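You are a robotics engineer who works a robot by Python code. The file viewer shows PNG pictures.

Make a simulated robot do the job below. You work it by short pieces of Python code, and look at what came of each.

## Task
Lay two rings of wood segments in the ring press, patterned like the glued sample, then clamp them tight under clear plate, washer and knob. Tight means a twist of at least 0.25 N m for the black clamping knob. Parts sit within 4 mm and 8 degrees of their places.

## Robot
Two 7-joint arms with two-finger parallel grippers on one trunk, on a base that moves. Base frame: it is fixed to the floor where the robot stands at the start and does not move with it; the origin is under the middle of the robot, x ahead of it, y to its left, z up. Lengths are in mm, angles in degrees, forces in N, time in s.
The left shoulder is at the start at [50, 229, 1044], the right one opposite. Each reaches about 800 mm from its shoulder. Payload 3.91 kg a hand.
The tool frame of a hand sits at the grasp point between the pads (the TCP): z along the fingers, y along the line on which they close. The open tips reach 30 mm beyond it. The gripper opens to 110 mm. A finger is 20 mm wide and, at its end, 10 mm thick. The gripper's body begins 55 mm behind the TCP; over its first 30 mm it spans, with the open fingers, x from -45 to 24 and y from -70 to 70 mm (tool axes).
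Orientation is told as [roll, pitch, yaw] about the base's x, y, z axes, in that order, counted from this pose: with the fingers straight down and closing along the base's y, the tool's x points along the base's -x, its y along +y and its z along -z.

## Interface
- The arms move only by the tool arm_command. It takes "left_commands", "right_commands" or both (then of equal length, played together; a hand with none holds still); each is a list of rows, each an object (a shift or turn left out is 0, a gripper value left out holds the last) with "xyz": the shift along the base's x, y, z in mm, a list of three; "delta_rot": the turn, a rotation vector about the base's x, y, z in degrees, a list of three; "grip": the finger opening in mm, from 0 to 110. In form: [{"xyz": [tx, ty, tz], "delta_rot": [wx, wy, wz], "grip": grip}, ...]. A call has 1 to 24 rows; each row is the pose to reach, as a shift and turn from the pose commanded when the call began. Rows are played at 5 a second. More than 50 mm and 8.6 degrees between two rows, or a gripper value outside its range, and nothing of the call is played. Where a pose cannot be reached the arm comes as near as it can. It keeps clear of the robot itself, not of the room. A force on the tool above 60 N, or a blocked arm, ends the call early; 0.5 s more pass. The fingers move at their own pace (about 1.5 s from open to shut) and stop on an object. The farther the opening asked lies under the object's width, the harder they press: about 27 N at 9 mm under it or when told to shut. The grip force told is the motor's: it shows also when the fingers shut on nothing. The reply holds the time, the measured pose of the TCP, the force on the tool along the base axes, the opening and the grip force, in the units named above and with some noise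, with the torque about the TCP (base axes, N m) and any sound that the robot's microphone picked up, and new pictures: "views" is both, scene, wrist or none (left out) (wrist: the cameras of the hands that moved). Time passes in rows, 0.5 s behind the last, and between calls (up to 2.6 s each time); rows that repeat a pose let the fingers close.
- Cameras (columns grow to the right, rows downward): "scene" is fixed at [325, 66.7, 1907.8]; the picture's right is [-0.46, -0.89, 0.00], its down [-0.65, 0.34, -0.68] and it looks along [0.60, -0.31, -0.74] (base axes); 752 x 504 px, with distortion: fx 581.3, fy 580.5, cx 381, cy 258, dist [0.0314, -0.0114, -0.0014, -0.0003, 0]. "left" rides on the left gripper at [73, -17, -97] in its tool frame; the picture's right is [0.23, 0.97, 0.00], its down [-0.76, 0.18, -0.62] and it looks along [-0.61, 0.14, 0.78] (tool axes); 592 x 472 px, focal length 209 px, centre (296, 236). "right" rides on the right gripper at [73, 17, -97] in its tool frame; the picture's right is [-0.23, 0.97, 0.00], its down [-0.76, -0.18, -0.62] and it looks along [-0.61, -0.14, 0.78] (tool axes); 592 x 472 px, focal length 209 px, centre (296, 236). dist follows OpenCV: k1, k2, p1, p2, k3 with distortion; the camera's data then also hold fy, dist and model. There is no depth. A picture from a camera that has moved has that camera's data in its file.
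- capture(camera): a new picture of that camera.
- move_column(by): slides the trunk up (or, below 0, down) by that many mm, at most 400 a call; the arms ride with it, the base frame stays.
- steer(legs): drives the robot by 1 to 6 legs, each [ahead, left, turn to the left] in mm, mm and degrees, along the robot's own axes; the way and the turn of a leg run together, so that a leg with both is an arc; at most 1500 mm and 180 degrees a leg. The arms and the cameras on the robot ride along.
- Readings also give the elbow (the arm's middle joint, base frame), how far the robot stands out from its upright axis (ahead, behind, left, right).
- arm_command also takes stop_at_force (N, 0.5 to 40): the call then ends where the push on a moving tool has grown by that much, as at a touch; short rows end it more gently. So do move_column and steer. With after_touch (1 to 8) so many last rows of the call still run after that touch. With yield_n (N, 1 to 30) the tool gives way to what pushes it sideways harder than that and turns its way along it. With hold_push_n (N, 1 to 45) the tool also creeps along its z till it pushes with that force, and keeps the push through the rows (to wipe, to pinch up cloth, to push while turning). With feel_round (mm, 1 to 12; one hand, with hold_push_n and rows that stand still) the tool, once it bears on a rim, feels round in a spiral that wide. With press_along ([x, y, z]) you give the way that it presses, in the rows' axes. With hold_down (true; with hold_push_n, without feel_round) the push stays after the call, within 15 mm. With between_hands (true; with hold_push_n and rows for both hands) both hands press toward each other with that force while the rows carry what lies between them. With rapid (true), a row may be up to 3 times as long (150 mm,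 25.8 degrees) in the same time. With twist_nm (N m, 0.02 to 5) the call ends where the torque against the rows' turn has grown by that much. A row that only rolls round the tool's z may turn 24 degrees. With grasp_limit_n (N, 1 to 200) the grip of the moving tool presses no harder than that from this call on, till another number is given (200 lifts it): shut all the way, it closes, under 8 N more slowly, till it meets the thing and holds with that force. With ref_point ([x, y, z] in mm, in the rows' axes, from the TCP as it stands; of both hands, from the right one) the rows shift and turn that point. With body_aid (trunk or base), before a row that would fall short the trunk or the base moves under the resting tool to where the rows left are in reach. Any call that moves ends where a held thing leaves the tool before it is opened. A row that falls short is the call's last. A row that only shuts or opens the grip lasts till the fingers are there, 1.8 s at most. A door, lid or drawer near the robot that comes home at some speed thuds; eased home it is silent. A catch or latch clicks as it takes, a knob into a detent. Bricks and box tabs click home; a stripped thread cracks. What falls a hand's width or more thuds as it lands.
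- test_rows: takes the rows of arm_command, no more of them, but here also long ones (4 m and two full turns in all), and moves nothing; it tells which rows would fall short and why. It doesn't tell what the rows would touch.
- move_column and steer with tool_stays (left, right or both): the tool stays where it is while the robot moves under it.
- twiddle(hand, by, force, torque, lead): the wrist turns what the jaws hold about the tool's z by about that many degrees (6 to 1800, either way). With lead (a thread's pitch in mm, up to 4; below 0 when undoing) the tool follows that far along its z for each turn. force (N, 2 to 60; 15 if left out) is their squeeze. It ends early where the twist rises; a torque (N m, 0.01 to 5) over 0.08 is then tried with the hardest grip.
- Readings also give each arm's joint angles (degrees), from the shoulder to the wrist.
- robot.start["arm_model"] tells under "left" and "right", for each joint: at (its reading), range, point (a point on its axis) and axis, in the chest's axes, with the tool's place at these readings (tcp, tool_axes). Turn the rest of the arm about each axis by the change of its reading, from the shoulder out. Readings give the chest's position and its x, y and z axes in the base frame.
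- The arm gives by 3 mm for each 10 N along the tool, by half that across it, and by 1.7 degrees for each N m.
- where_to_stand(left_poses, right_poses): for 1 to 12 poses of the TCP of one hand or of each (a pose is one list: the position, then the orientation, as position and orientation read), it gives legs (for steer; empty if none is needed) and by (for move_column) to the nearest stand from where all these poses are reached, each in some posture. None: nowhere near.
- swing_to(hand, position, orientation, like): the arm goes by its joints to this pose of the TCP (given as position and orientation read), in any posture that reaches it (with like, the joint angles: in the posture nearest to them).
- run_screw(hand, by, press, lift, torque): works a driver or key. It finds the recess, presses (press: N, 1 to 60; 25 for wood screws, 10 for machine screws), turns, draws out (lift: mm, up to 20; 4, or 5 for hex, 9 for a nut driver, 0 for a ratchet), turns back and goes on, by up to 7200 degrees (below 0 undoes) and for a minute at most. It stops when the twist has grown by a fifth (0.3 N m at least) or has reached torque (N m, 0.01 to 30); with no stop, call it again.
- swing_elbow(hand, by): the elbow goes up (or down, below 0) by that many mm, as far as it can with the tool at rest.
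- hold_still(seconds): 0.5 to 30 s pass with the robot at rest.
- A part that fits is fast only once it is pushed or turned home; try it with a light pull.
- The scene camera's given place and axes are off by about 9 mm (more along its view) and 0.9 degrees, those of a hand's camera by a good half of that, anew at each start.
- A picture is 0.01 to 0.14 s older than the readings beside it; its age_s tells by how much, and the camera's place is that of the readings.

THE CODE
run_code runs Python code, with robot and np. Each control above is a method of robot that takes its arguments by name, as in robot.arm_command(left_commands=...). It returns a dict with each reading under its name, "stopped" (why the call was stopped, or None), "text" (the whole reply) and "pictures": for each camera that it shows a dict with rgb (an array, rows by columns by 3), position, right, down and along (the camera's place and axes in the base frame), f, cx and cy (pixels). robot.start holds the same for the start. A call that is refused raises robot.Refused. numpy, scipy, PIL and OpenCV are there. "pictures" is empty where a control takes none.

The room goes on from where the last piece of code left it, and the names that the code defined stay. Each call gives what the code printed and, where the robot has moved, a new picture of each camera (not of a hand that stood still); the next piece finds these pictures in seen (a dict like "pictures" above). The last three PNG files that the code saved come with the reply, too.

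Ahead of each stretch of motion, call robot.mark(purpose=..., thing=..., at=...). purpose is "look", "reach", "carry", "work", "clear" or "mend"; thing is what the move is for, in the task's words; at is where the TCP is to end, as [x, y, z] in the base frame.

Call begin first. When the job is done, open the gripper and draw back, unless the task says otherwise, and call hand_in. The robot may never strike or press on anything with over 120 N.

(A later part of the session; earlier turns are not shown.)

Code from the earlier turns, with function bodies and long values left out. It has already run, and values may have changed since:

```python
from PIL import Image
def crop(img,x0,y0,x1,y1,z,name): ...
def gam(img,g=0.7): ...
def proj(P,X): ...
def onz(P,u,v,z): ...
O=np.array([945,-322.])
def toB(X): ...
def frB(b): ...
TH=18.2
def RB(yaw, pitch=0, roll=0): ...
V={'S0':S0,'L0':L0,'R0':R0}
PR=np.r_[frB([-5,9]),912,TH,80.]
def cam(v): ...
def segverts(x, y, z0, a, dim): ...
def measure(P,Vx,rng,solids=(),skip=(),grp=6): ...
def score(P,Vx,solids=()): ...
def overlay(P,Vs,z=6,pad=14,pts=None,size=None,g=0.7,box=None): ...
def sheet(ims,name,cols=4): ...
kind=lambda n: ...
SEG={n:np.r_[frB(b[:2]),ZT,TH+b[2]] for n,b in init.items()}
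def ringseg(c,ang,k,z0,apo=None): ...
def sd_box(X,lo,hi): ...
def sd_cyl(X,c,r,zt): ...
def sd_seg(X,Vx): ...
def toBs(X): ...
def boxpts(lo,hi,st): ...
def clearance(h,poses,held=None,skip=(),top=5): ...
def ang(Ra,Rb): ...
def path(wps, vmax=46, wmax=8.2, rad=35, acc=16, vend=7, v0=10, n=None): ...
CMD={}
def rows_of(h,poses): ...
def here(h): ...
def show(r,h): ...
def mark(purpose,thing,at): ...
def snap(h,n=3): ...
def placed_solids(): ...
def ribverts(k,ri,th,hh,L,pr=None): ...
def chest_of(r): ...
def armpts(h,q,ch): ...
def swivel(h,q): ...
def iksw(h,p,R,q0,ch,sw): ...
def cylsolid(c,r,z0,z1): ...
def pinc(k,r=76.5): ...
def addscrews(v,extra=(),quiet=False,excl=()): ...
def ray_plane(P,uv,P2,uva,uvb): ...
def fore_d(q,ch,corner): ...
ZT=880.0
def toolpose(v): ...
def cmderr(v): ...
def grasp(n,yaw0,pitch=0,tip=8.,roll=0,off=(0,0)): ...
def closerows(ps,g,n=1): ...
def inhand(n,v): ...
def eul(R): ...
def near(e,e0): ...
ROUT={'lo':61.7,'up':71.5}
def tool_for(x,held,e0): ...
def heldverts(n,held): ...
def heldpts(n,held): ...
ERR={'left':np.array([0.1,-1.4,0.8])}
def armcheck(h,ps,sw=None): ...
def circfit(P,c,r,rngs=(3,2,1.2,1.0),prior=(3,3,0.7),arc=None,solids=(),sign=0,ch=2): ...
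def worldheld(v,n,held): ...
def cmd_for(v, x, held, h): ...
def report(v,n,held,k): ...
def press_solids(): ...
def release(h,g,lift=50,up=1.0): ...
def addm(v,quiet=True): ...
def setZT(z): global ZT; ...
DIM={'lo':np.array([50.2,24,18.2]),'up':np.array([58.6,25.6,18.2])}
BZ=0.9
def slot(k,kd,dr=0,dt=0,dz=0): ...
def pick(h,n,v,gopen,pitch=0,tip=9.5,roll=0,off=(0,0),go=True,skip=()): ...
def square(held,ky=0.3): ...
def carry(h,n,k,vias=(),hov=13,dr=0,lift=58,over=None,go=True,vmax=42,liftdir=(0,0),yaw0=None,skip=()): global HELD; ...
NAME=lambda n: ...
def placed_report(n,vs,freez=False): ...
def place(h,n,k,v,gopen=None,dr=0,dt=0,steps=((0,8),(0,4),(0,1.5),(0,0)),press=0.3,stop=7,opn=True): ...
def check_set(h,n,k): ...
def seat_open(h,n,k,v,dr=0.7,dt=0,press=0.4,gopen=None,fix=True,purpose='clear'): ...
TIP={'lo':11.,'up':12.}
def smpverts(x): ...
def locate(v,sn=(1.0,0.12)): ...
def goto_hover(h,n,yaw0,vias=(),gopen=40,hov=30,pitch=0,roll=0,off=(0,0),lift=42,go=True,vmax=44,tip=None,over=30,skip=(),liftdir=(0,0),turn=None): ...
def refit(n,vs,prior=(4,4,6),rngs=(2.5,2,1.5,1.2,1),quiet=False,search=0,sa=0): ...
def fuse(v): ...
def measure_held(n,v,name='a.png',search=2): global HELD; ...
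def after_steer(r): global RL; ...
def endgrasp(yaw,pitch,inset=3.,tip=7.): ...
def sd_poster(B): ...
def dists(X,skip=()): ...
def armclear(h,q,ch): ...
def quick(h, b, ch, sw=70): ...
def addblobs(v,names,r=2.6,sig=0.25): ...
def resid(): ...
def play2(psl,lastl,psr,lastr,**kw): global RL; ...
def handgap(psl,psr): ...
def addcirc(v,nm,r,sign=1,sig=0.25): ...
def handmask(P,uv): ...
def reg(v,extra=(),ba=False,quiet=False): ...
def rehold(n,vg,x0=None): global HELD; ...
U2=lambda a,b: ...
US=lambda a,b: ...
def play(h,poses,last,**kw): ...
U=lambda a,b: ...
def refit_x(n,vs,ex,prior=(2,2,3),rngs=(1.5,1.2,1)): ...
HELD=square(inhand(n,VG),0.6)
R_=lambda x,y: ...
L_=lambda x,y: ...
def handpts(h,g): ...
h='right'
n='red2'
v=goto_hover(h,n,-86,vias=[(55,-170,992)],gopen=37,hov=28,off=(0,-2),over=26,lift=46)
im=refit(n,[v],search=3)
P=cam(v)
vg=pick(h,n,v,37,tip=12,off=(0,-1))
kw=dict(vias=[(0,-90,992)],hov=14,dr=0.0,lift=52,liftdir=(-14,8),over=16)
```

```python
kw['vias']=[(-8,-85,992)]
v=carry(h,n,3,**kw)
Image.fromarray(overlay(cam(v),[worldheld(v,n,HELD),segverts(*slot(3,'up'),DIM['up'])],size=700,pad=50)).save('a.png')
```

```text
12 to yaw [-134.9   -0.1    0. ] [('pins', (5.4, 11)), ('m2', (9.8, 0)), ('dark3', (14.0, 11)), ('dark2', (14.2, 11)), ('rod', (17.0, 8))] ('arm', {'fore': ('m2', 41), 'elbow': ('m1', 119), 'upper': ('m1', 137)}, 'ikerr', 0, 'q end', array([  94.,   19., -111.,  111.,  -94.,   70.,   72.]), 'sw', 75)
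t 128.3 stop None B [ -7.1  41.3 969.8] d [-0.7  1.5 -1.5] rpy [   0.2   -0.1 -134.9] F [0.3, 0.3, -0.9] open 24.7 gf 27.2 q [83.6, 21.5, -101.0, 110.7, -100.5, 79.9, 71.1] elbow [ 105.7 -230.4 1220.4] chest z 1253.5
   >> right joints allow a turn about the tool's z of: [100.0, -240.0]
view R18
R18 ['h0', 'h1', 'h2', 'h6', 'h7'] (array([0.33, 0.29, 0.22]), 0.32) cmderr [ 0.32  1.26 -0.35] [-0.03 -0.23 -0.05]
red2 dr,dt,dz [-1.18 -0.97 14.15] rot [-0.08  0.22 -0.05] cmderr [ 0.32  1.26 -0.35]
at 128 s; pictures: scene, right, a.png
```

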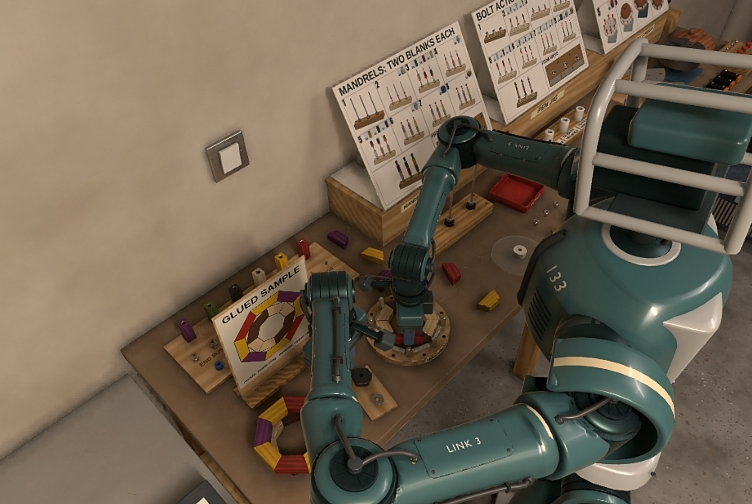

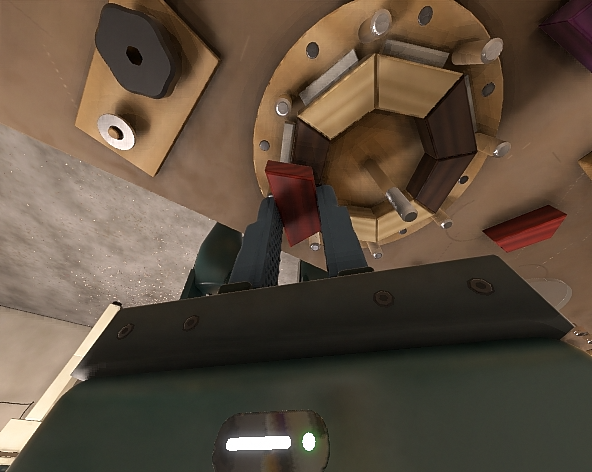

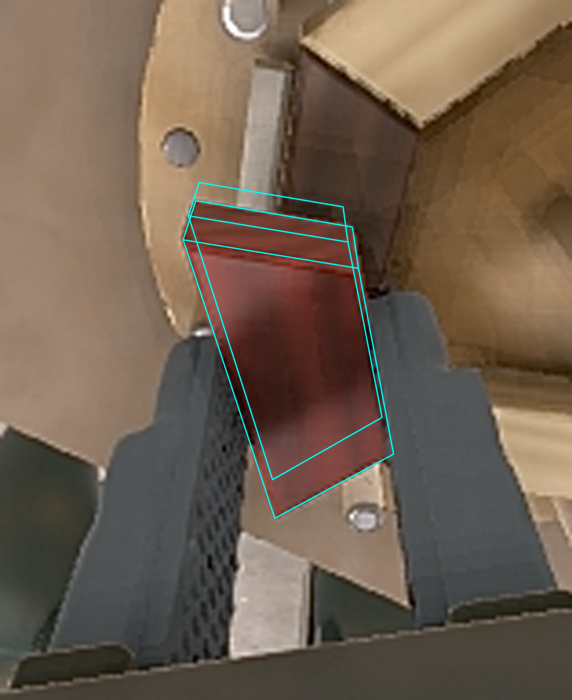

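```python
UP0=((-0.7,10),(-0.6,6.5),(-0.3,3.5),(0,1.3),(0,0))
r=place(h,n,3,v,steps=UP0,opn=False,press=0.4); print(r['stopped'])
v=check_set(h,n,3)
Image.fromarray(overlay(cam(v),[worldheld(v,n,HELD)],size=700,pad=50)).save('a.png')
```

```text
t 129.6 stop None B [ -7.   40.2 959.4] d [1.  0.9 2.6] rpy [  -0.1    0.  -134.9] F [1.6, -0.1, 4.8] open 24.7 gf 27.0 q [82.2, 21.5, -101.9, 110.3, -102.1, 78.6, 71.1] elbow [ 105.  -231.3 1209.2] chest z 1253.6
   >> right joints allow a turn about the tool's z of: [100.0, -240.0]
None
view R19
R19 ['h1', 'h2', 'h7'] (array([0.3 , 0.31, 0.24]), 0.03) cmderr [0.65 0.72 1.46] [ 0.13 -0.09 -0.03]
red2 dr,dt,dz [-0.39  0.28  1.41] rot [-0.07 -0.19  0.02] cmderr [0.65 0.72 1.46]
at 130 s; pictures: scene, right, a.png
```

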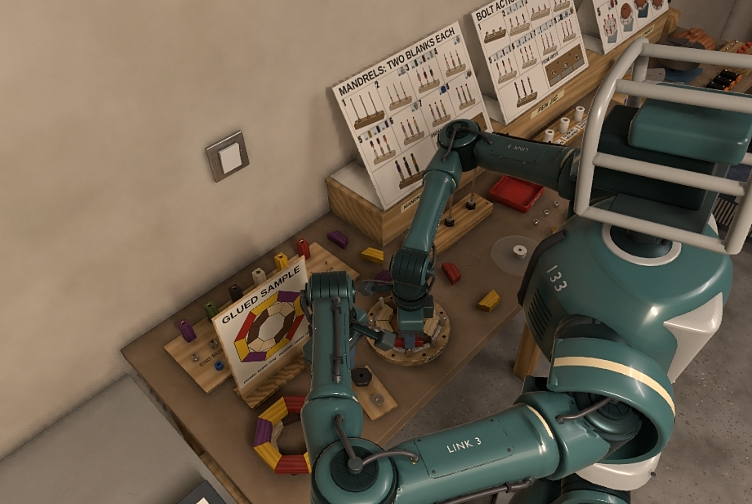

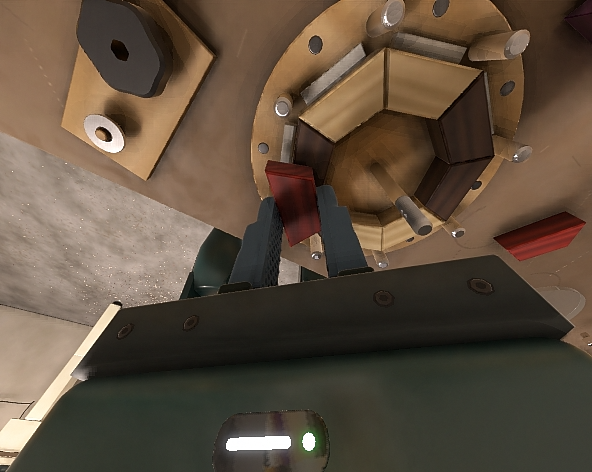

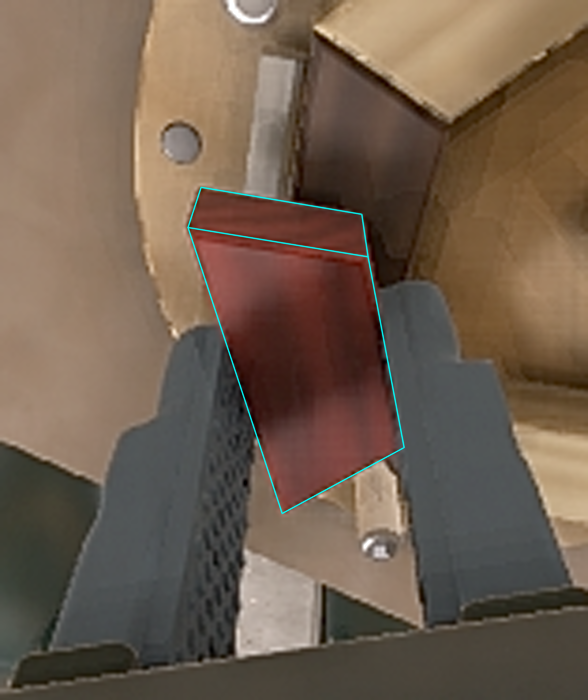

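```python
w=seat_open(h,n,3,v,dr=-0.4,dt=0.3,fix=False)
Image.fromarray(placed_report(n,[w],freez=True)).save('a.png'); placed_report(n,[w])
for m in ['light1','light2','dark4','dark1']: placed_report(m,[v,w],freez=True)
```

```text
t 130.6 stop None B [ -7.1  40.1 959.4] d [0.9 0.8 2.6] rpy [  -0.2   -0.1 -134.9] F [-0.2, -0.4, -0.8] open 35.0 gf 0.0 q [82.2, 21.5, -101.8, 110.3, -101.9, 78.7, 71.0] elbow [ 105.  -231.3 1209.2] chest z 1253.4
   >> right joints allow a turn about the tool's z of: [100.0, -240.0]
view R20
R20 ['h1', 'h7', 'h2'] (array([0.31, 0.31, 0.24]), 0.1) cmderr [0.67 0.58 1.78] [ 0.09  0.14 -0.03]
red2 slot 3 dr,dt,dz,da [-0.32  0.02  2.51  0.19] sd [0.14 0.16 0.33 0.24] (32, 0.1)
red2 slot 3 dr,dt,dz,da [0.35 0.9  0.   0.06] sd [0.09 0.1  0.01 0.24] (31, 0.14)
light1 slot 1 dr,dt,dz,da [ 0.78  0.66 -0.02 -0.01] sd [0.06 0.07 0.24 0.17] (65, 0.07)
light2 slot 0 dr,dt,dz,da [ 0.13  0.19  0.55 -0.15] sd [0.17 0.15 0.34 0.1 ] (58, 0.1)
dark4 slot 7 dr,dt,dz,da [-0.59  1.17  1.36 -0.02] sd [0.15 0.21 0.31 0.17] (62, 0.13)
dark1 slot 6 dr,dt,dz,da [ 2.05 -0.74 -1.58 -0.  ] sd [0.1  0.41 0.42 0.23] (56, 0.11)
at 131 s; pictures: scene, right, a.png
```

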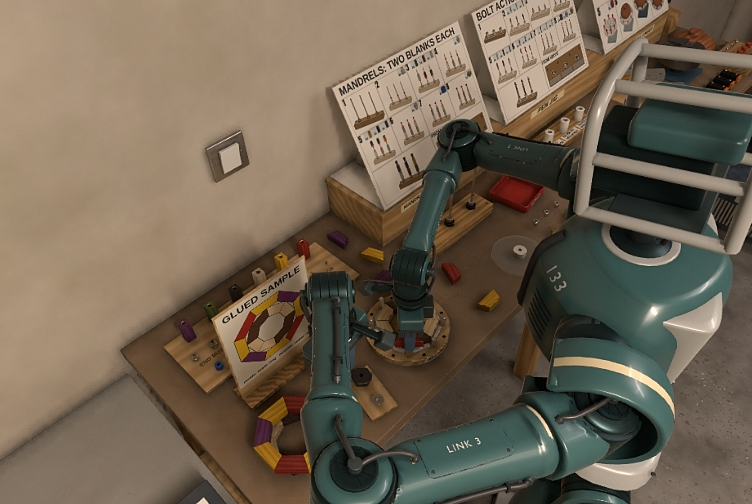

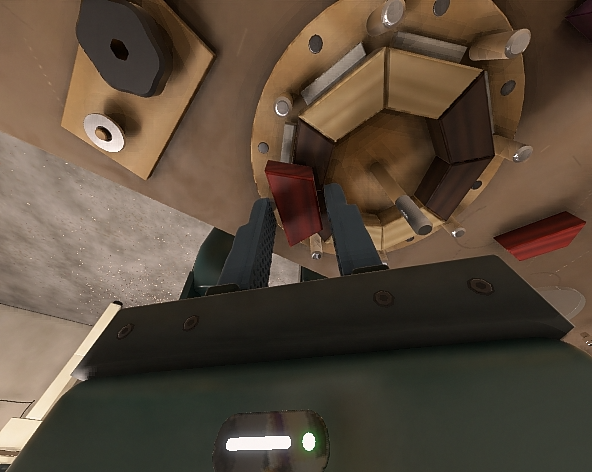

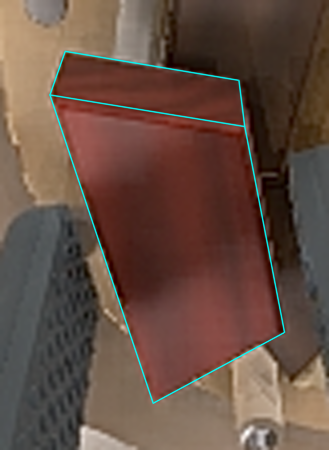

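```python
vl=snap('left'); reg(vl)
ims=[placed_report('red2',[w,vl],freez=True),placed_report('dark2',[w,vl],freez=True),placed_report('dark3',[vl],freez=True),placed_report('light1',[w,vl],freez=True)]
crop(gam(V[vl]['rgb']),0,0,190,200,6,'a.png'); Image.fromarray(ims[0]).save('b.png'); Image.fromarray(ims[1]).save('c.png')
```

```text
view L39
L39 ['h2', 'h3'] (array([0.62, 0.61, 0.74]), 0.08) cmderr [-0.18 -1.7  -0.02] [ 0.23 -0.04  0.11]
red2 slot 3 dr,dt,dz,da [-0.3   0.13  2.38  0.27] sd [0.07 0.1  0.17 0.23] (61, 0.13)
dark2 slot 2 dr,dt,dz,da [ 0.76 -0.68  0.35 -0.84] sd [0.13 0.15 0.4  0.45] (23, 0.09)
dark3 slot 3 dr,dt,dz,da [-0.23  0.89  0.35  1.16] sd [0.95 1.09 1.63 1.87] (11, 0.06)
light1 slot 1 dr,dt,dz,da [0.79 0.64 0.1  0.09] sd [0.08 0.09 0.28 0.24] (45, 0.08)
at 131 s; pictures: a.png, b.png, c.png
```

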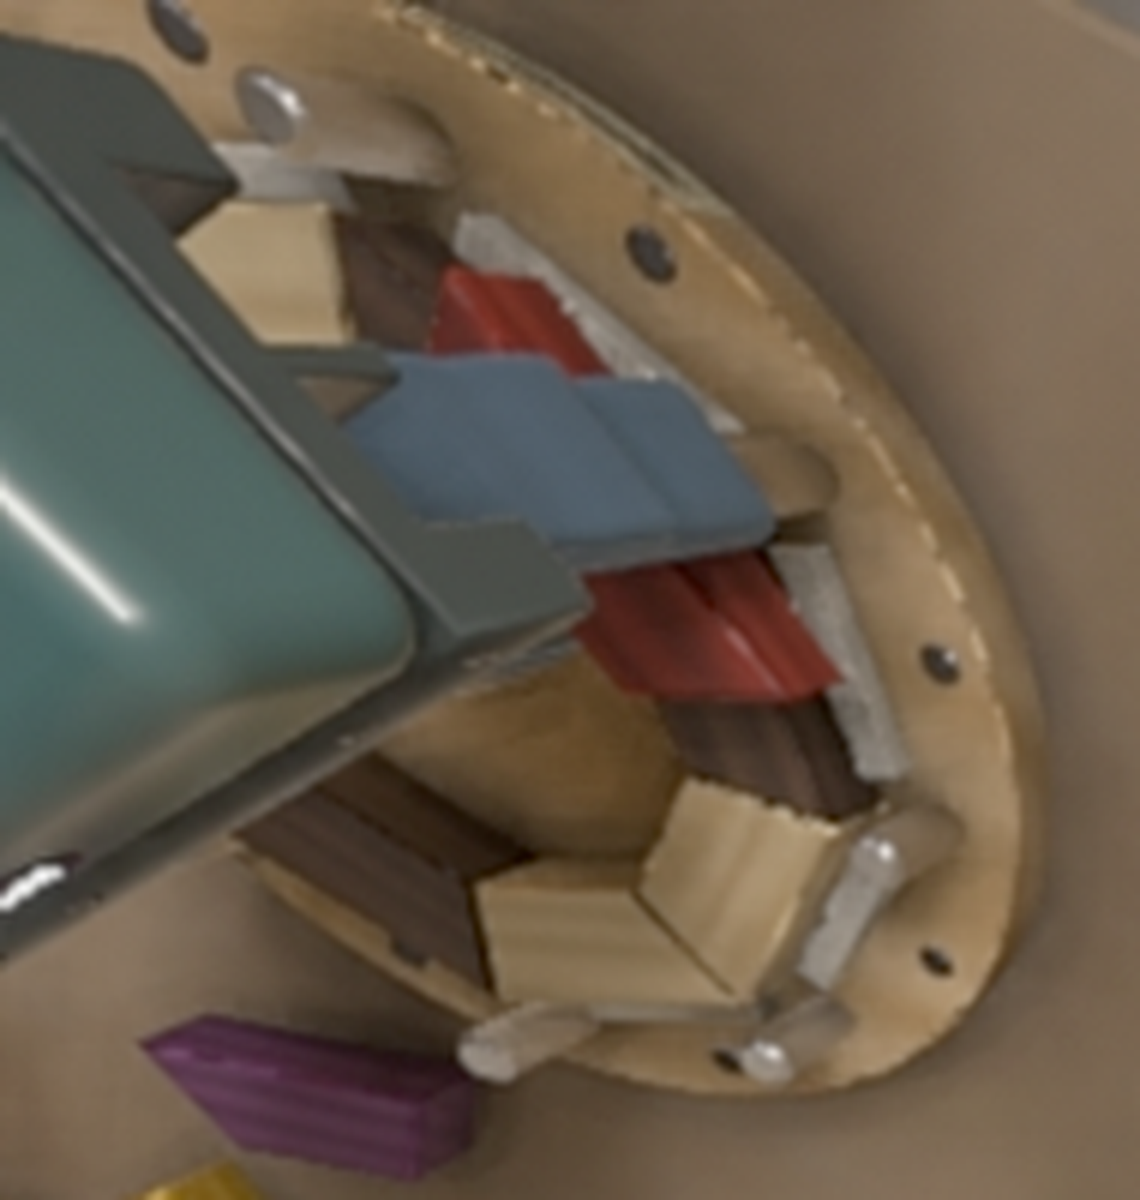

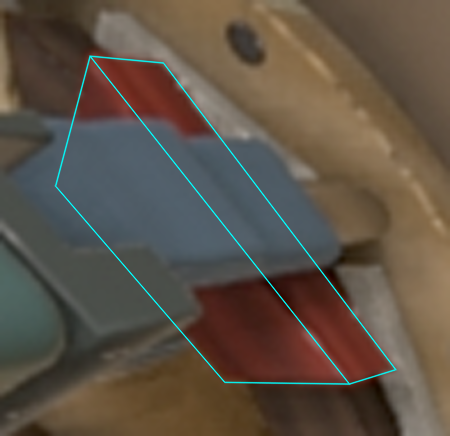

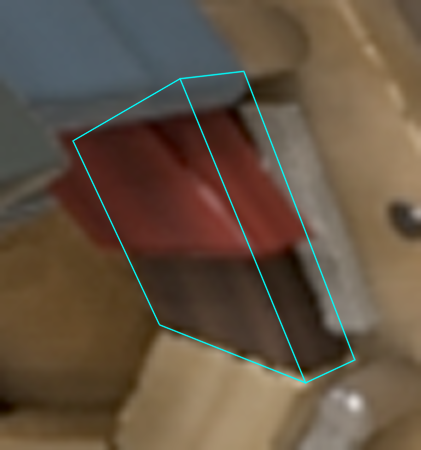

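```python
def slot(k,kd,dr=0,dt=0,dz=0):
    a=PR[3]+45*k+(22.5 if kd=='lo' else 0); n=np.array([np.cos(np.radians(a)),np.sin(np.radians(a))]); t=np.array([-n[1],n[0]])
    return np.r_[PR[:2]+n*(ROUT[kd]-DIM[kd][1]/2+dr)+t*dt,PR[2]+BZ+(0 if kd=='lo' else 20.0)+dz,a]
TIP['up']=11.0
SEG['red2']=slot(3,'up',dr=-0.3,dt=0.15)
for m in ['yellow4','yellow3']:
    for vv in ['R8','R9','R10','R11','R12']:
        print(m,vv,toB(cam(vv)['position']).round(0),proj(cam(vv),SEG[m][:3]).round(0))
n='yellow4'
kwh=dict(vias=[(-2,-70,1000),(56,-200,1000),(60,-420,1000)],gopen=42,hov=30,over=26,lift=36)
goto_hover(h,n,-96,go=False,**kwh)
```

```text
yellow4 R8 [ -26.   49. 1029.] [[319. 412.]]
yellow4 R9 [ -23. -149. 1093.] [[265. 358.]]
yellow4 R10 [ -65. -438. 1044.] [[270. 328.]]
yellow4 R11 [ -69. -440. 1013.] [[264. 349.]]
yellow4 R12 [ -69. -442. 1013.] [[265. 348.]]
yellow3 R8 [ -26.   49. 1029.] [[249. 397.]]
yellow3 R9 [ -23. -149. 1093.] [[190. 317.]]
yellow3 R10 [ -65. -438. 1044.] [[208. 210.]]
yellow3 R11 [ -69. -440. 1013.] [[196. 230.]]
yellow3 R12 [ -69. -442. 1013.] [[198. 229.]]
21 to yaw [-95.9   0.    0. ] [('red2', (3.4, 0)), ('pins', (10.3, 0)), ('rod', (17.5, 2)), ('m3', (18.4, 13)), ('dark3', (18.7, 0))] ('arm', {'fore': ('m1', 101), 'elbow': ('m1', 73), 'upper': ('m1', 91)}, 'ikerr', 0, 'q end', array([ 122.,  107., -129.,   63.,  -94.,   78.,  -99.]), 'sw', 87)
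NOT RUN
at 131 s; pictures: none, as the robot has not moved
```

```python
kwh['vias']=[(-2,-70,1000),(56,-200,1000),(58,-440,1000)]
v=goto_hover(h,n,-96,**kwh)
print(toB(SEG[n][:3]),SEG[n][3]-TH)
im=refit(n,[v],search=6); Image.fromarray(im).save('a.png'); print(toB(SEG[n][:3]),SEG[n][3]-TH)
Image.fromarray(gam(V[v]['rgb'])).resize((1184,944),Image.LANCZOS).save('b.png')
```

```text
21 to yaw [-95.9   0.    0. ] [('red2', (3.4, 0)), ('pins', (10.3, 0)), ('rod', (17.6, 2)), ('dark3', (18.7, 0)), ('dark2', (19.0, 0))] ('arm', {'fore': ('m1', 101), 'elbow': ('m1', 73), 'upper': ('m1', 91)}, 'ikerr', 0, 'q end', array([ 122.,  107., -129.,   63.,  -94.,   78.,  -99.]), 'sw', 87)
t 135.2 stop None B [ 157.2 -660.4  951.2] d [0.7 1.4 0.3] rpy [  0.   -0.3 -96. ] F [-0.5, -0.2, 0.0] open 42.0 gf 0.1 q [90.2, 101.9, -114.0, 63.7, -79.5, 68.8, -98.6] elbow [-108.2 -567.7 1245.2] chest z 1253.4
   >> right joints allow a turn about the tool's z of: [270.0, -70.0]
view R21
R21 [] None cmderr [-0.02  1.2   0.02] [-0.43 -0.06 -0.06]
[ 155.4 -660.4  879.4] 174.12549868512716
coarse (np.float64(-1.0), np.float64(3.0), np.float64(0.0))
yellow4 [ 155.13 -657.26] 174.38 moved [-0.28 -0.12  0.25] sd [0.09 0.11 0.31] (28, 0.1)
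[ 155.1 -657.3  879.4] 174.37503222361974
at 135 s; pictures: scene, right, a.png, b.png
```

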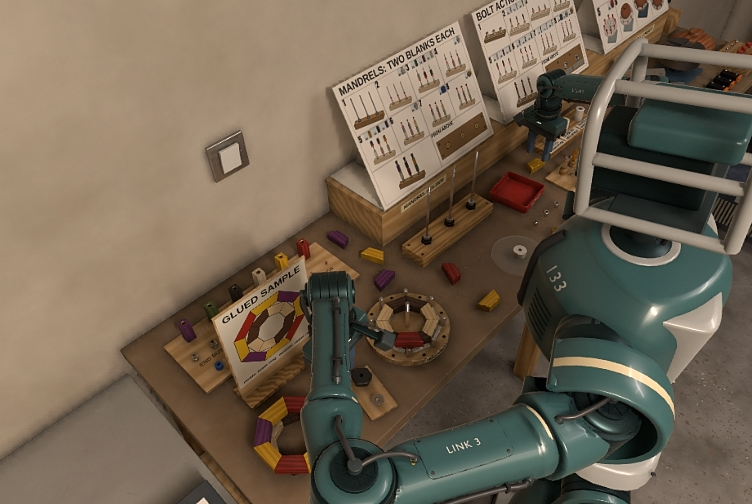

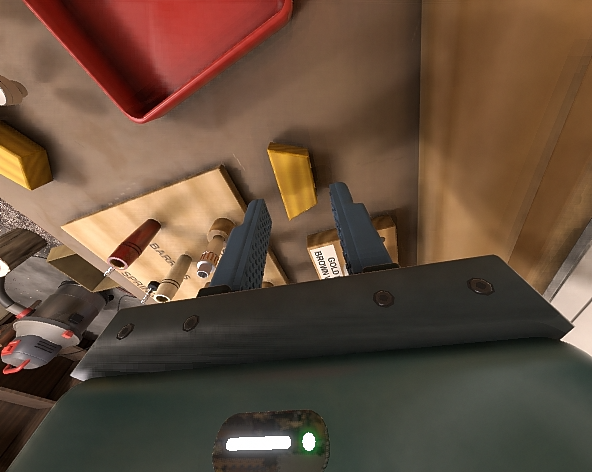

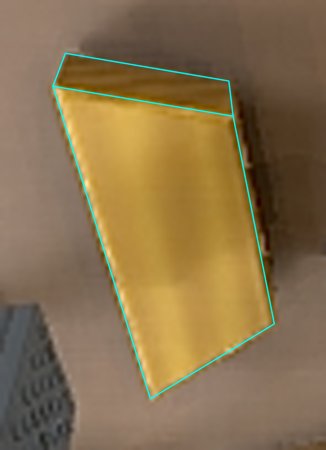

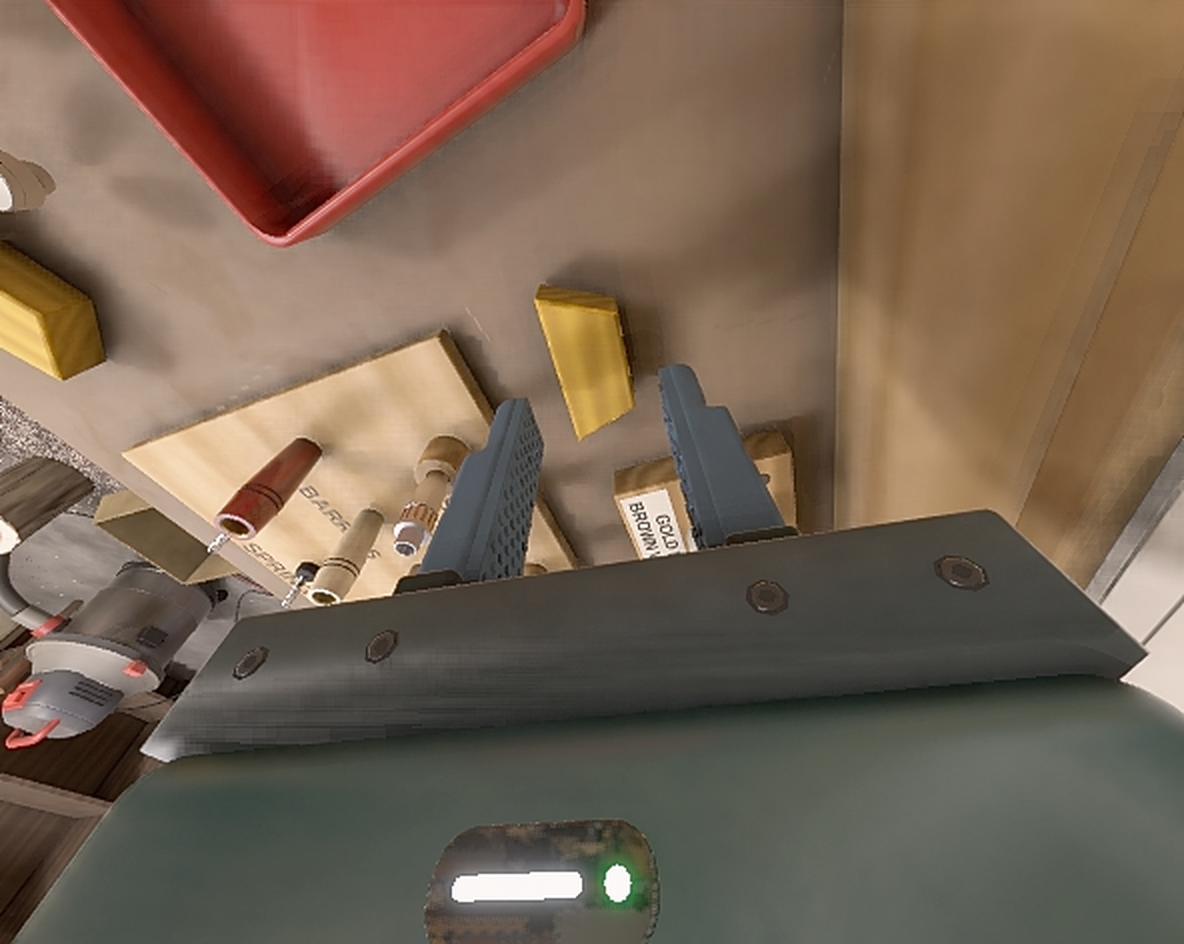

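```python
P=cam(v); print([toB(onz(P,a,b,z)).round(0) for a,b,z in [(308,247,905),(397,226,905),(393,215,ZT)]])
vg=pick(h,n,v,40,tip=11); measure_held(n,vg)
kw=dict(vias=[(62,-450,1000),(56,-210,1000),(-20,-75,996)],hov=13,dr=0.3,lift=62,liftdir=(-16,10),over=18)
carry(h,n,4,go=False,**kw)
```

```text
[array([ 147., -712.,  905.]), array([ 222., -714.,  905.]), array([ 227., -722.,  879.])]
4 [('yellow4', (7.2, 3)), ('bench', (8.7, 3)), ('jig', (19.1, 3)), ('poster', (22.4, 3)), ('penboard', (24.3, 2))] ('arm', {'fore': ('poster', 104), 'elbow': ('m3', 285), 'upper': ('m3', 294)}, 'ikerr', 0, 'q end', array([ 106.,  102., -131.,   62.,  -80.,   66., -100.]), 'sw', 69)
t 137.3 stop None B [ 154.9 -657.6  918.7] d [-0.2  0.8 -1.3] rpy [  0.   -0.2 -95.8] F [-0.2, 0.2, -0.9] open 25.1 gf 26.9 q [88.4, 99.2, -120.7, 62.0, -73.6, 61.9, -100.1] elbow [ -95.9 -565.3 1244. ] chest z 1253.4
   >> right joints allow a turn about the tool's z of: [270.0, -70.0]
view R22
R22 [] None cmderr [-0.39  1.12 -0.83] [-0.25 -0.13 -0.17]
coarse (np.float64(-1.0), np.float64(-1.0), np.float64(0.0))
yellow4 [ 154.25 -657.58] 174.13 moved [ 0.6   0.49 -0.24] sd [0.11 0.08 0.31] (21, 0.08)
held [-0.23 -0.52 39.85] rot [-89.86   0.07 179.73]
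21 to yaw [-89.9   0.3   0. ] [('red2', (0.4, 20)), ('pins', (6.4, 20)), ('light3', (14.8, 20)), ('dark3', (15.0, 20)), ('jig', (16.1, 0))] ('arm', {'fore': ('m3', 107), 'elbow': ('m1', 177), 'upper': ('m1', 195)}, 'ikerr', 0, 'q end', array([ 105.,   19., -124.,  121.,  -92.,   58.,   33.]), 'sw', 61)
at 137 s; pictures: scene, right, a.png
```

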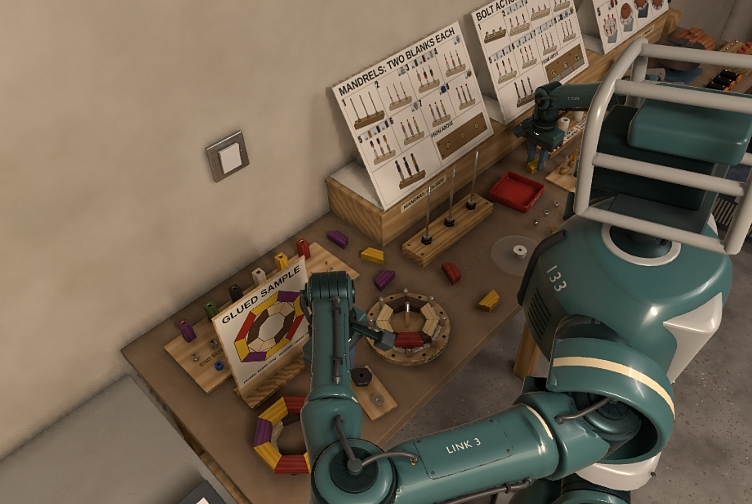

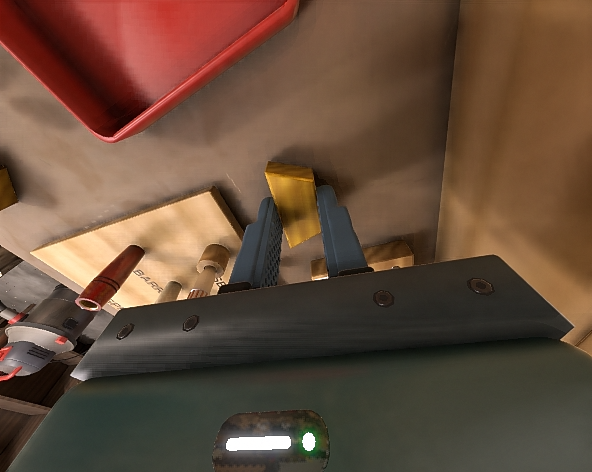

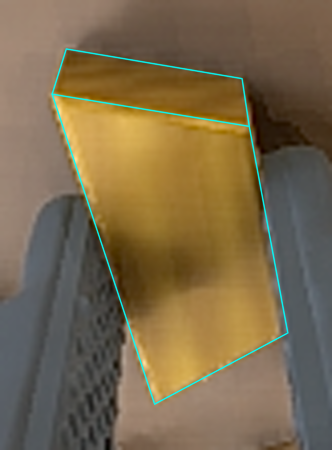

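```python
def carry(h,n,k,vias=(),hov=13,dr=0,dt=0,lift=58,over=None,go=True,vmax=42,liftdir=(0,0),yaw0=None,skip=(),turn=None,minclear=1.5):
    global HELD
    kd=kind(n); p0,e0,g=here(h); err=ERR[h]
    eref=np.array([e0[0] if yaw0 is None else yaw0,0,0])
    pt,et=tool_for(slot(k,kd,dz=hov,dr=dr,dt=dt),HELD,eref); pt=pt-err
    over=over if over is not None else (38-hov if kd=='lo' else 30-hov)
    pl=p0+np.r_[frB(liftdir)-O,lift]; pts=[pl]+[frB(w) for w in vias]+[pt+[0,0,over]]
    d=np.r_[0,np.cumsum([np.linalg.norm(a-b) for a,b in zip(pts[:-1],pts[1:])])]; d/=d[-1]
    if turn is not None: d=np.array(turn,float)
    wps=[here(h)]+[(p,e0+(et-e0)*t,g,22 if i in(0,len(pts)-1) else 45) for i,(p,t) in enumerate(zip(pts,d))]+[(pt,et,g)]
    ps,last=path(wps,vmax=vmax)
    cl=clearance(h,[(a+err,b,c) for a,b,c in ps],heldpts(n,HELD),skip=('bench',n)+tuple(skip))
    print(len(ps),'to yaw',et,cl,armcheck(h,ps))
    if not go or cl[0][1][0]<minclear or len(ps)>24: print('NOT RUN'); return
    mark('carry',NAME(n),pt-[0,0,hov]); x0=SEG.pop(n,None)
    play(h,ps,last); v=snap(h); ex=[worldheld(v,n,HELD)]; reg(v,ex); report(v,n,HELD,k)
    return v
kw.update(dt=3.5,dr=0,hov=13,over=22)
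v=carry(h,n,4,**kw)
if v: Image.fromarray(overlay(cam(v),[worldheld(v,n,HELD),segverts(*SEG['red2'],DIM['up'])],size=700,pad=30)).save('a.png'); placed_report('red2',[v],freez=True)
```

```text
21 to yaw [-89.9   0.3   0. ] [('red2', (3.6, 20)), ('pins', (6.6, 20)), ('light3', (14.8, 20)), ('dark3', (15.0, 20)), ('jig', (16.1, 0))] ('arm', {'fore': ('m3', 107), 'elbow': ('m1', 177), 'upper': ('m1', 195)}, 'ikerr', 0, 'q end', array([ 106.,   19., -125.,  121.,  -92.,   58.,   33.]), 'sw', 61)
t 141.9 stop None B [-25.7  -4.6 970.1] d [-1.7 -0.3 -0.6] rpy [  0.1  -0.6 -89.8] F [0.2, 0.7, 0.2] open 25.1 gf 27.1 q [82.7, 27.9, -102.0, 121.0, -103.4, 80.8, 30.2] elbow [ 108.1 -268.1 1216.7] chest z 1256.1
   >> right joints allow a turn about the tool's z of: [150.0, -200.0]
view R23
R23 ['h0', 'h2', 'h3', 'h7'] (array([0.3 , 0.32, 0.25]), 0.09) cmderr [-0.31  0.6  -0.2 ] [-0.24 -0.14  0.08]
yellow4 dr,dt,dz [-0.6   4.19 13.3 ] rot [0.27 0.06 0.08] cmderr [-0.31  0.6  -0.2 ]
red2 slot 3 dr,dt,dz,da [-0.35  0.16  0.39  0.3 ] sd [0.06 0.07 0.29 0.17] (46, 0.18)
at 142 s; pictures: scene, right, a.png
```

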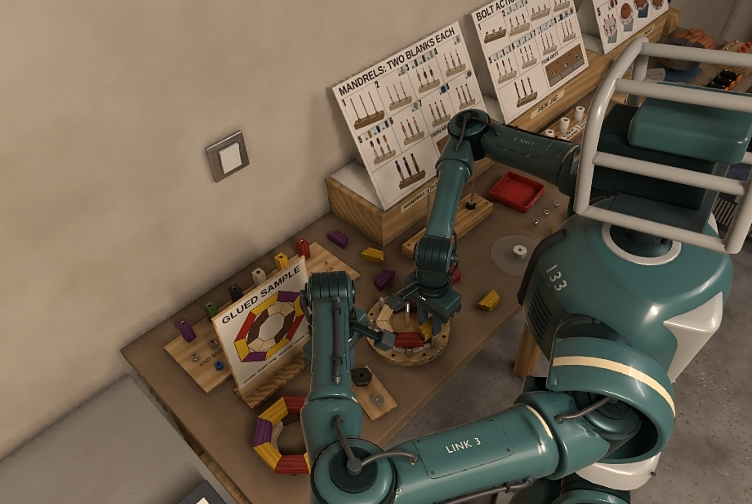

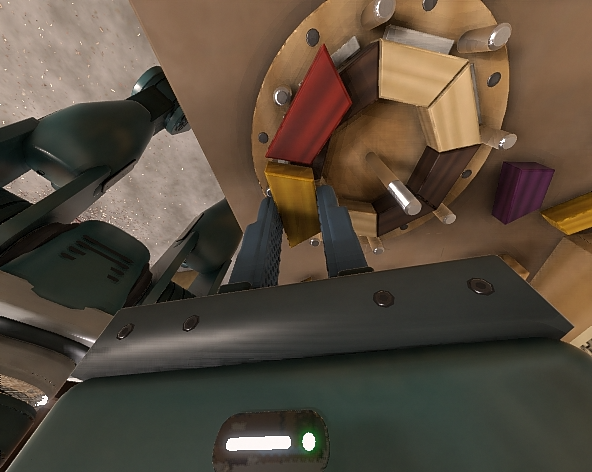

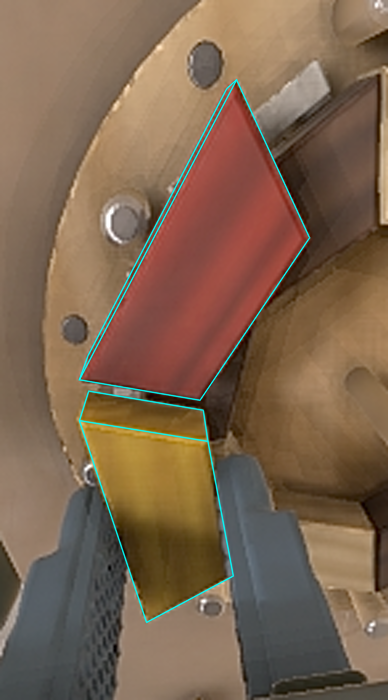

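```python
def place3(h,n,k,v,steps,press=0.3,stop=7,da=0):
    kd=kind(n); g=CMD[h]['g']; ps=[]
    for r_,t_,z_ in steps:
        x=slot(k,kd,dr=r_,dt=t_,dz=z_-press); x[3]+=da
        pt,et=cmd_for(v,x,HELD,h); ps.append((pt,RB(*et),g))
    r=play(h,ps,np.r_[pt,et,g],stop_at_force=stop); return r
def UPS(dt0,dr=0.2,dt=0): return ((-0.6,dt0*0.85,9.5),(-0.6,dt0*0.7,6),(-0.2,dt0*0.5+dt*0.5,3.2),(dr,dt+dt0*0.15,1.4),(dr,dt,0.5),(dr,dt,0))
r=place3(h,n,4,v,UPS(3.5,0.2,0.1)); print(r['stopped'])
v=check_set(h,n,4); placed_report('red2',[v])
crop(gam(V[v]['rgb']),240,20,400,260,4,'a.png')
```

```text
t 143.3 stop None B [-26.2  -0.3 956.6] d [-1.6  0.1 -0.5] rpy [  0.1  -0.6 -89.8] F [0.7, -0.8, 2.0] open 25.1 gf 27.6 q [81.3, 26.9, -103.0, 119.5, -105.2, 79.9, 30.2] elbow [ 105.1 -261.6 1208.4] chest z 1256.1
   >> right joints allow a turn about the tool's z of: [160.0, -200.0]
None
view R24
R24 ['h0', 'h2', 'h3', 'h7'] (array([0.28, 0.31, 0.24]), 0.1) cmderr [-0.14  0.66  0.14] [-0.45 -0.36  0.15]
yellow4 dr,dt,dz [-0.09  0.28  0.04] rot [0.26 0.15 0.06] cmderr [-0.14  0.66  0.14]
red2 slot 3 dr,dt,dz,da [-0.32  0.19  0.    0.18] sd [0.05 0.08 0.01 0.19] (52, 0.2)
at 143 s; pictures: scene, right, a.png
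```

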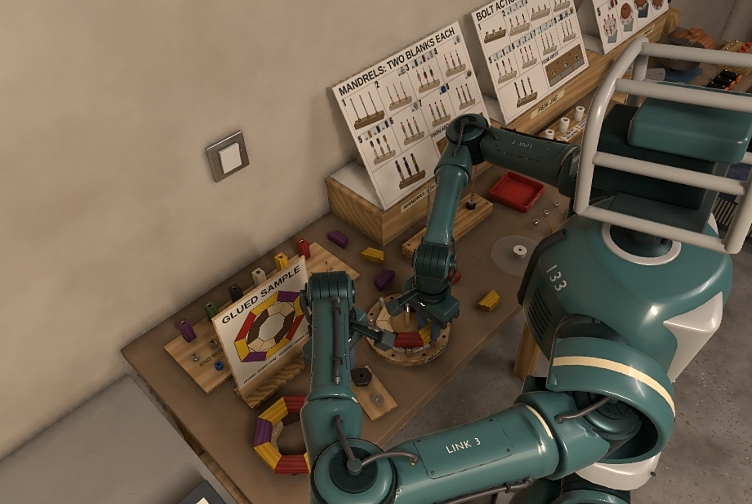

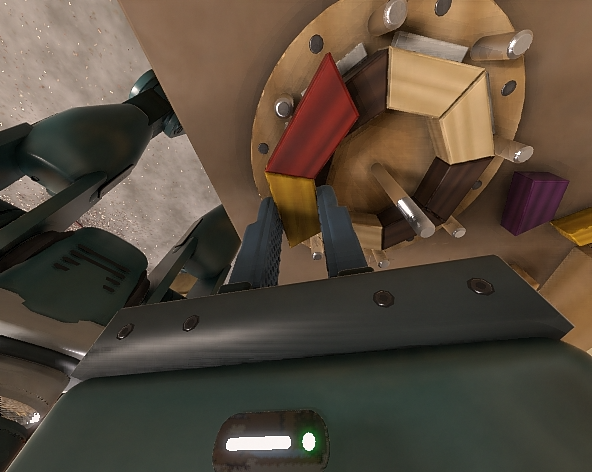

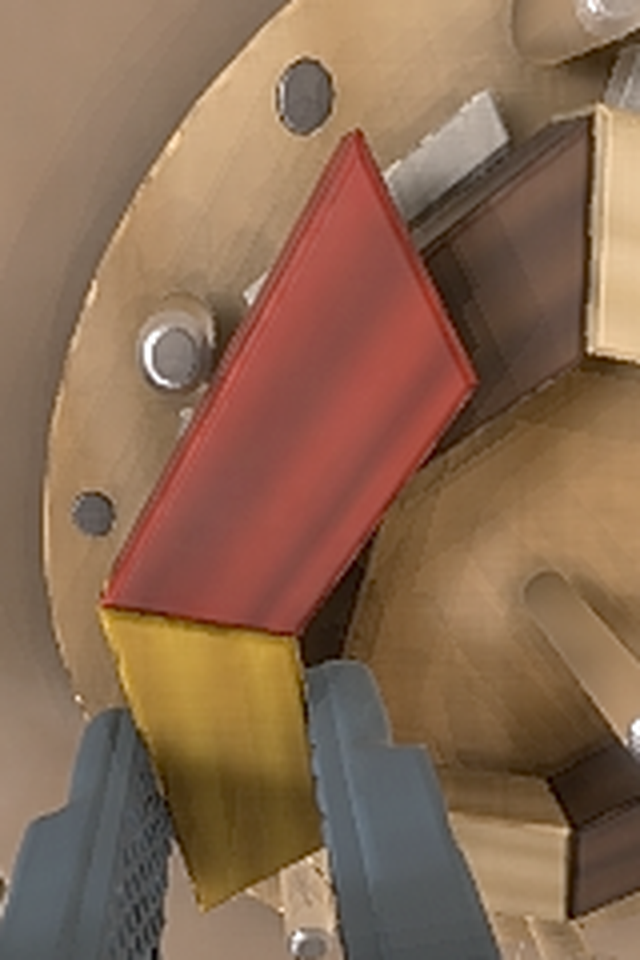

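```python
w=seat_open(h,n,4,v,dr=-0.1,dt=0.3,fix=False); placed_report(n,[w])
n='purple1'
v=goto_hover(h,n,-81,vias=[(12,-56,998)],gopen=40,hov=30,over=30,lift=38)
if v:
    print(toB(SEG[n][:3]),SEG[n][3]-TH)
    im=refit(n,[v],search=3); Image.fromarray(im).save('a.png')
    Image.fromarray(gam(V[v]['rgb'])).resize((1184,944),Image.LANCZOS).save('b.png')
```

```text
t 143.9 stop None B [-24.6  -0.5 955.5] d [ 0.   0.4 -1.6] rpy [ -0.1   0.  -89.8] F [-0.3, 0.6, 1.0] open 34.8 gf 0.1 q [81.0, 27.3, -102.9, 119.5, -105.3, 79.4, 29.8] elbow [ 103.6 -262.5 1204.5] chest z 1256.1
   >> right joints allow a turn about the tool's z of: [160.0, -200.0]
view R25
R25 ['h0', 'h2', 'h3'] (array([0.3 , 0.32, 0.25]), 0.17) cmderr [ 0.09  0.44 -1.07] [-0.1   0.14  0.21]
yellow4 slot 4 dr,dt,dz,da [ 0.12 -0.02  0.    0.47] sd [0.07 0.11 0.01 0.27] (26, 0.07)
10 to yaw [-80.9   0.    0. ] [('yellow4', (4.0, 0)), ('pins', (9.6, 0)), ('red2', (10.3, 0)), ('rod', (18.0, 2)), ('light3', (18.0, 0))] ('arm', {'fore': ('m1', 50), 'elbow': ('m3', 69), 'upper': ('m3', 87)}, 'ikerr', 0, 'q end', array([  78.,   43.,  -94.,   96., -100.,   79.,  -19.]), 'sw', 88)
t 146.3 stop None B [168.  -63.9 949.5] d [-0.4  1.1 -1.4] rpy [  0.1  -0.1 -80.9] F [-0.3, 0.0, -0.2] open 39.8 gf 0.0 q [83.4, 42.6, -101.9, 96.0, -96.8, 74.3, -18.8] elbow [ 100.9 -348.1 1221.7] chest z 1255.7
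   >> right joints allow a turn about the tool's z of: [190.0, -150.0]
view R26
R26 ['h0', 'h6', 'h7'] (array([0.33, 0.32, 0.31]), 0.15) cmderr [-0.32  0.64 -0.19] [ 0.05 -0.04 -0.15]
[167.3 -63.9 879.4] 189.08397345382502
coarse (np.float64(0.0), np.float64(0.0), np.float64(0.0))
purple1 [167.63 -63.84] 188.99 moved [ 0.28  0.15 -0.1 ] sd [0.09 0.09 0.27] (29, 0.09)
at 146 s; pictures: scene, right, a.png, b.png
```

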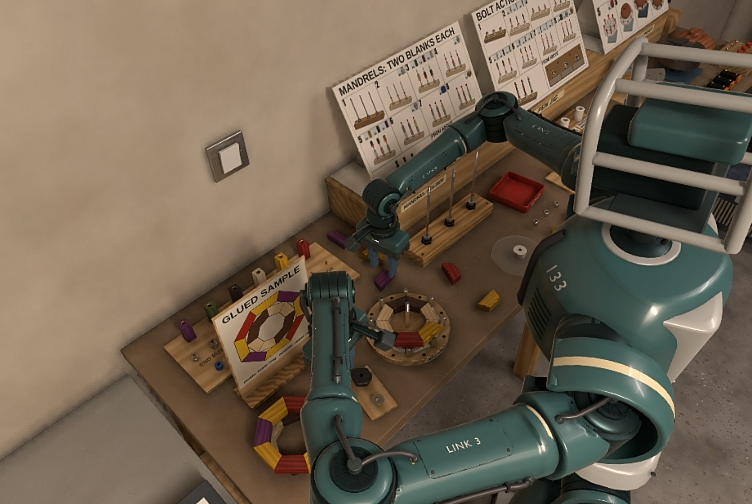

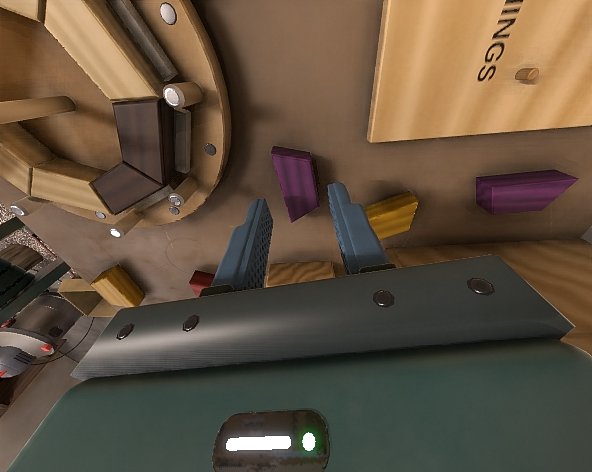

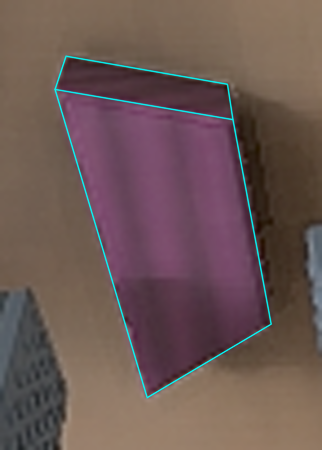

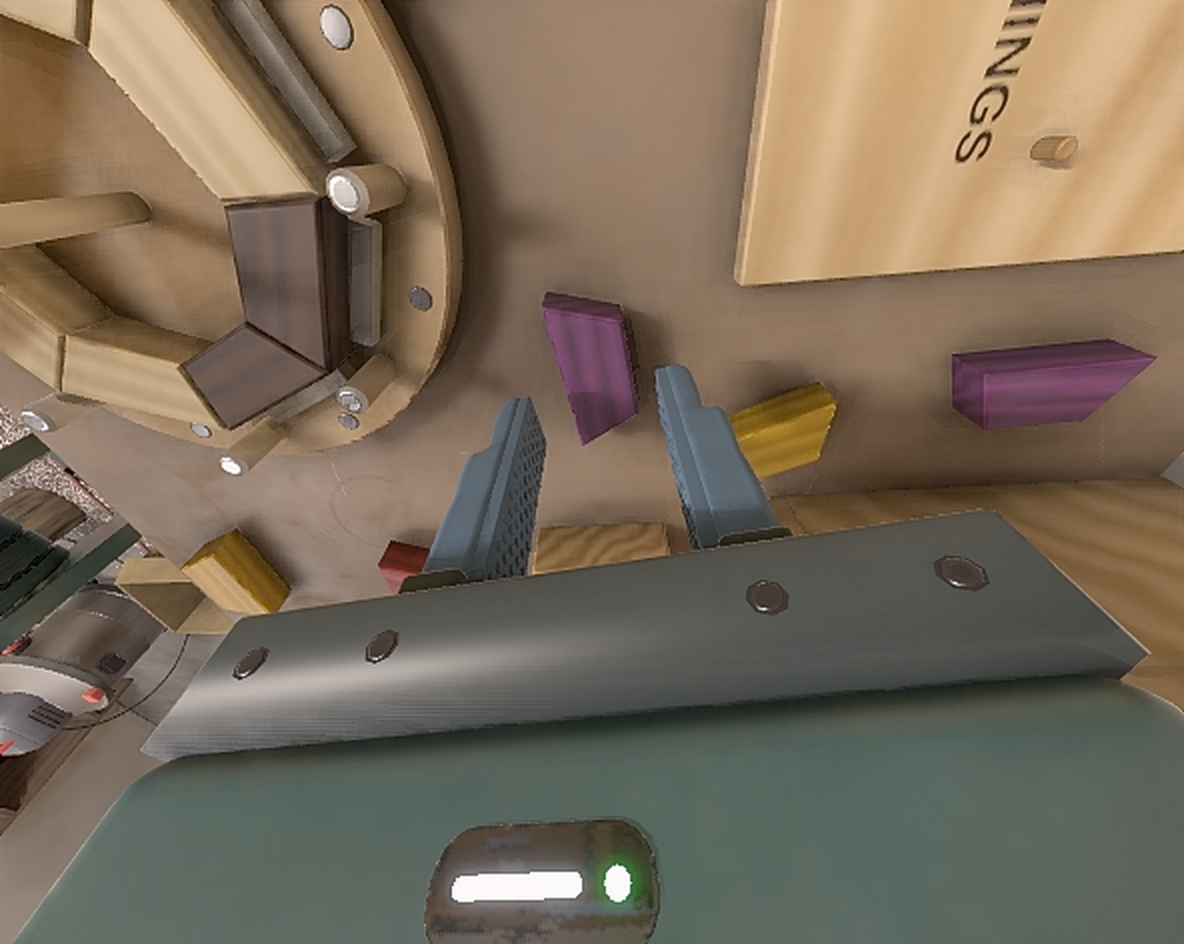

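```python
P=cam(v); vP1=v
print('box foot',[toB(onz(P,a,b,ZT-0.9)).round(1) for a,b in [(390,247.5),(450,244),(520,241),(578,239)]])
refit('purple2',[v],search=2)
vg=pick(h,n,v,40,tip=11); measure_held(n,vg)
kw=dict(vias=[(70,-74,992)],hov=13,dr=0,dt=3.5,lift=62,liftdir=(-4,-3),over=20)
v=carry(h,n,5,**kw)
if v: placed_report('yellow4',[v])
```

```text
box foot [array([ 257.8, -145.6,  878.5]), array([ 318. , -144.9,  878.5]), array([ 386.8, -145.6,  878.5]), array([ 442.9, -146.8,  878.5])]
coarse (np.float64(-1.0), np.float64(0.0), np.float64(0.0))
purple2 [340.95 -84.2 ] 92.36 moved [ 0.33 -0.47  0.28] sd [0.15 0.06 0.21] (41, 0.08)
4 [('purple1', (7.2, 3)), ('bench', (8.7, 3)), ('board', (14.3, 3)), ('press', (27.1, 3)), ('yellow1', (33.4, 1))] ('arm', {'fore': ('m1', 36), 'elbow': ('m3', 73), 'upper': ('m3', 91)}, 'ikerr', 0, 'q end', array([  80.,   41., -102.,   94.,  -99.,   72.,  -19.]), 'sw', 82)
t 148.3 stop None B [168.5 -63.6 919.1] d [ 0.4  1.1 -1.2] rpy [  0.1  -0.1 -80.9] F [-0.3, -0.2, 0.0] open 25.0 gf 26.8 q [80.2, 41.3, -102.9, 93.5, -99.1, 71.2, -19.0] elbow [  99.  -339.6 1207.3] chest z 1255.7
   >> right joints allow a turn about the tool's z of: [190.0, -150.0]
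view R27
R27 ['h7'] (array([0.43, 0.49, 0.87]), 0.01) cmderr [-0.54  1.5  -0.82] [ 0.03 -0.1   0.01]
coarse (np.float64(-1.0), np.float64(0.0), np.float64(0.0))
purple1 [167.32 -63.6 ] 189.19 moved [0.41 0.02 0.21] sd [0.09 0.08 0.27] (21, 0.05)
held [-0.57 -0.54 40.07] rot [-90.05   0.11 179.98]
9 to yaw [-44.9   0.    0. ] [('yellow4', (3.7, 8)), ('pins', (6.6, 8)), ('light3', (14.8, 8)), ('light4', (14.8, 8)), ('dark1', (23.6, 8))] ('arm', {'fore': ('m1', 44), 'elbow': ('m3', 79), 'upper': ('m3', 97)}, 'ikerr', 0, 'q end', array([  88.,   36., -108.,  126., -103.,   75.,  -18.]), 'sw', 82)
t 150.5 stop None B [ -5.2 -45.  970.3] d [-0.4 -0.1 -0.6] rpy [  0.2  -0.2 -45. ] F [-0.5, 0.4, 0.6] open 25.0 gf 26.9 q [84.0, 37.2, -104.0, 125.8, -104.7, 78.9, -18.8] elbow [ 107.4 -314.1 1224.1] chest z 1256.2
   >> right joints allow a turn about the tool's z of: [200.0, -150.0]
view R28
R28 ['h0', 'h1', 'h4', 'h7'] (array([0.31, 0.38, 0.27]), 0.15) cmderr [-1.35  0.27 -0.32] [ 0.08 -0.25 -0.15]
purple1 dr,dt,dz [ 0.59  3.6  13.18] rot [ 0.18  0.18 -0.15] cmderr [-1.35  0.27 -0.32]
yellow4 slot 4 dr,dt,dz,da [ 0.41 -0.19 -0.    0.17] sd [0.06 0.06 0.01 0.16] (44, 0.15)
at 151 s; pictures: scene, right, a.png
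```

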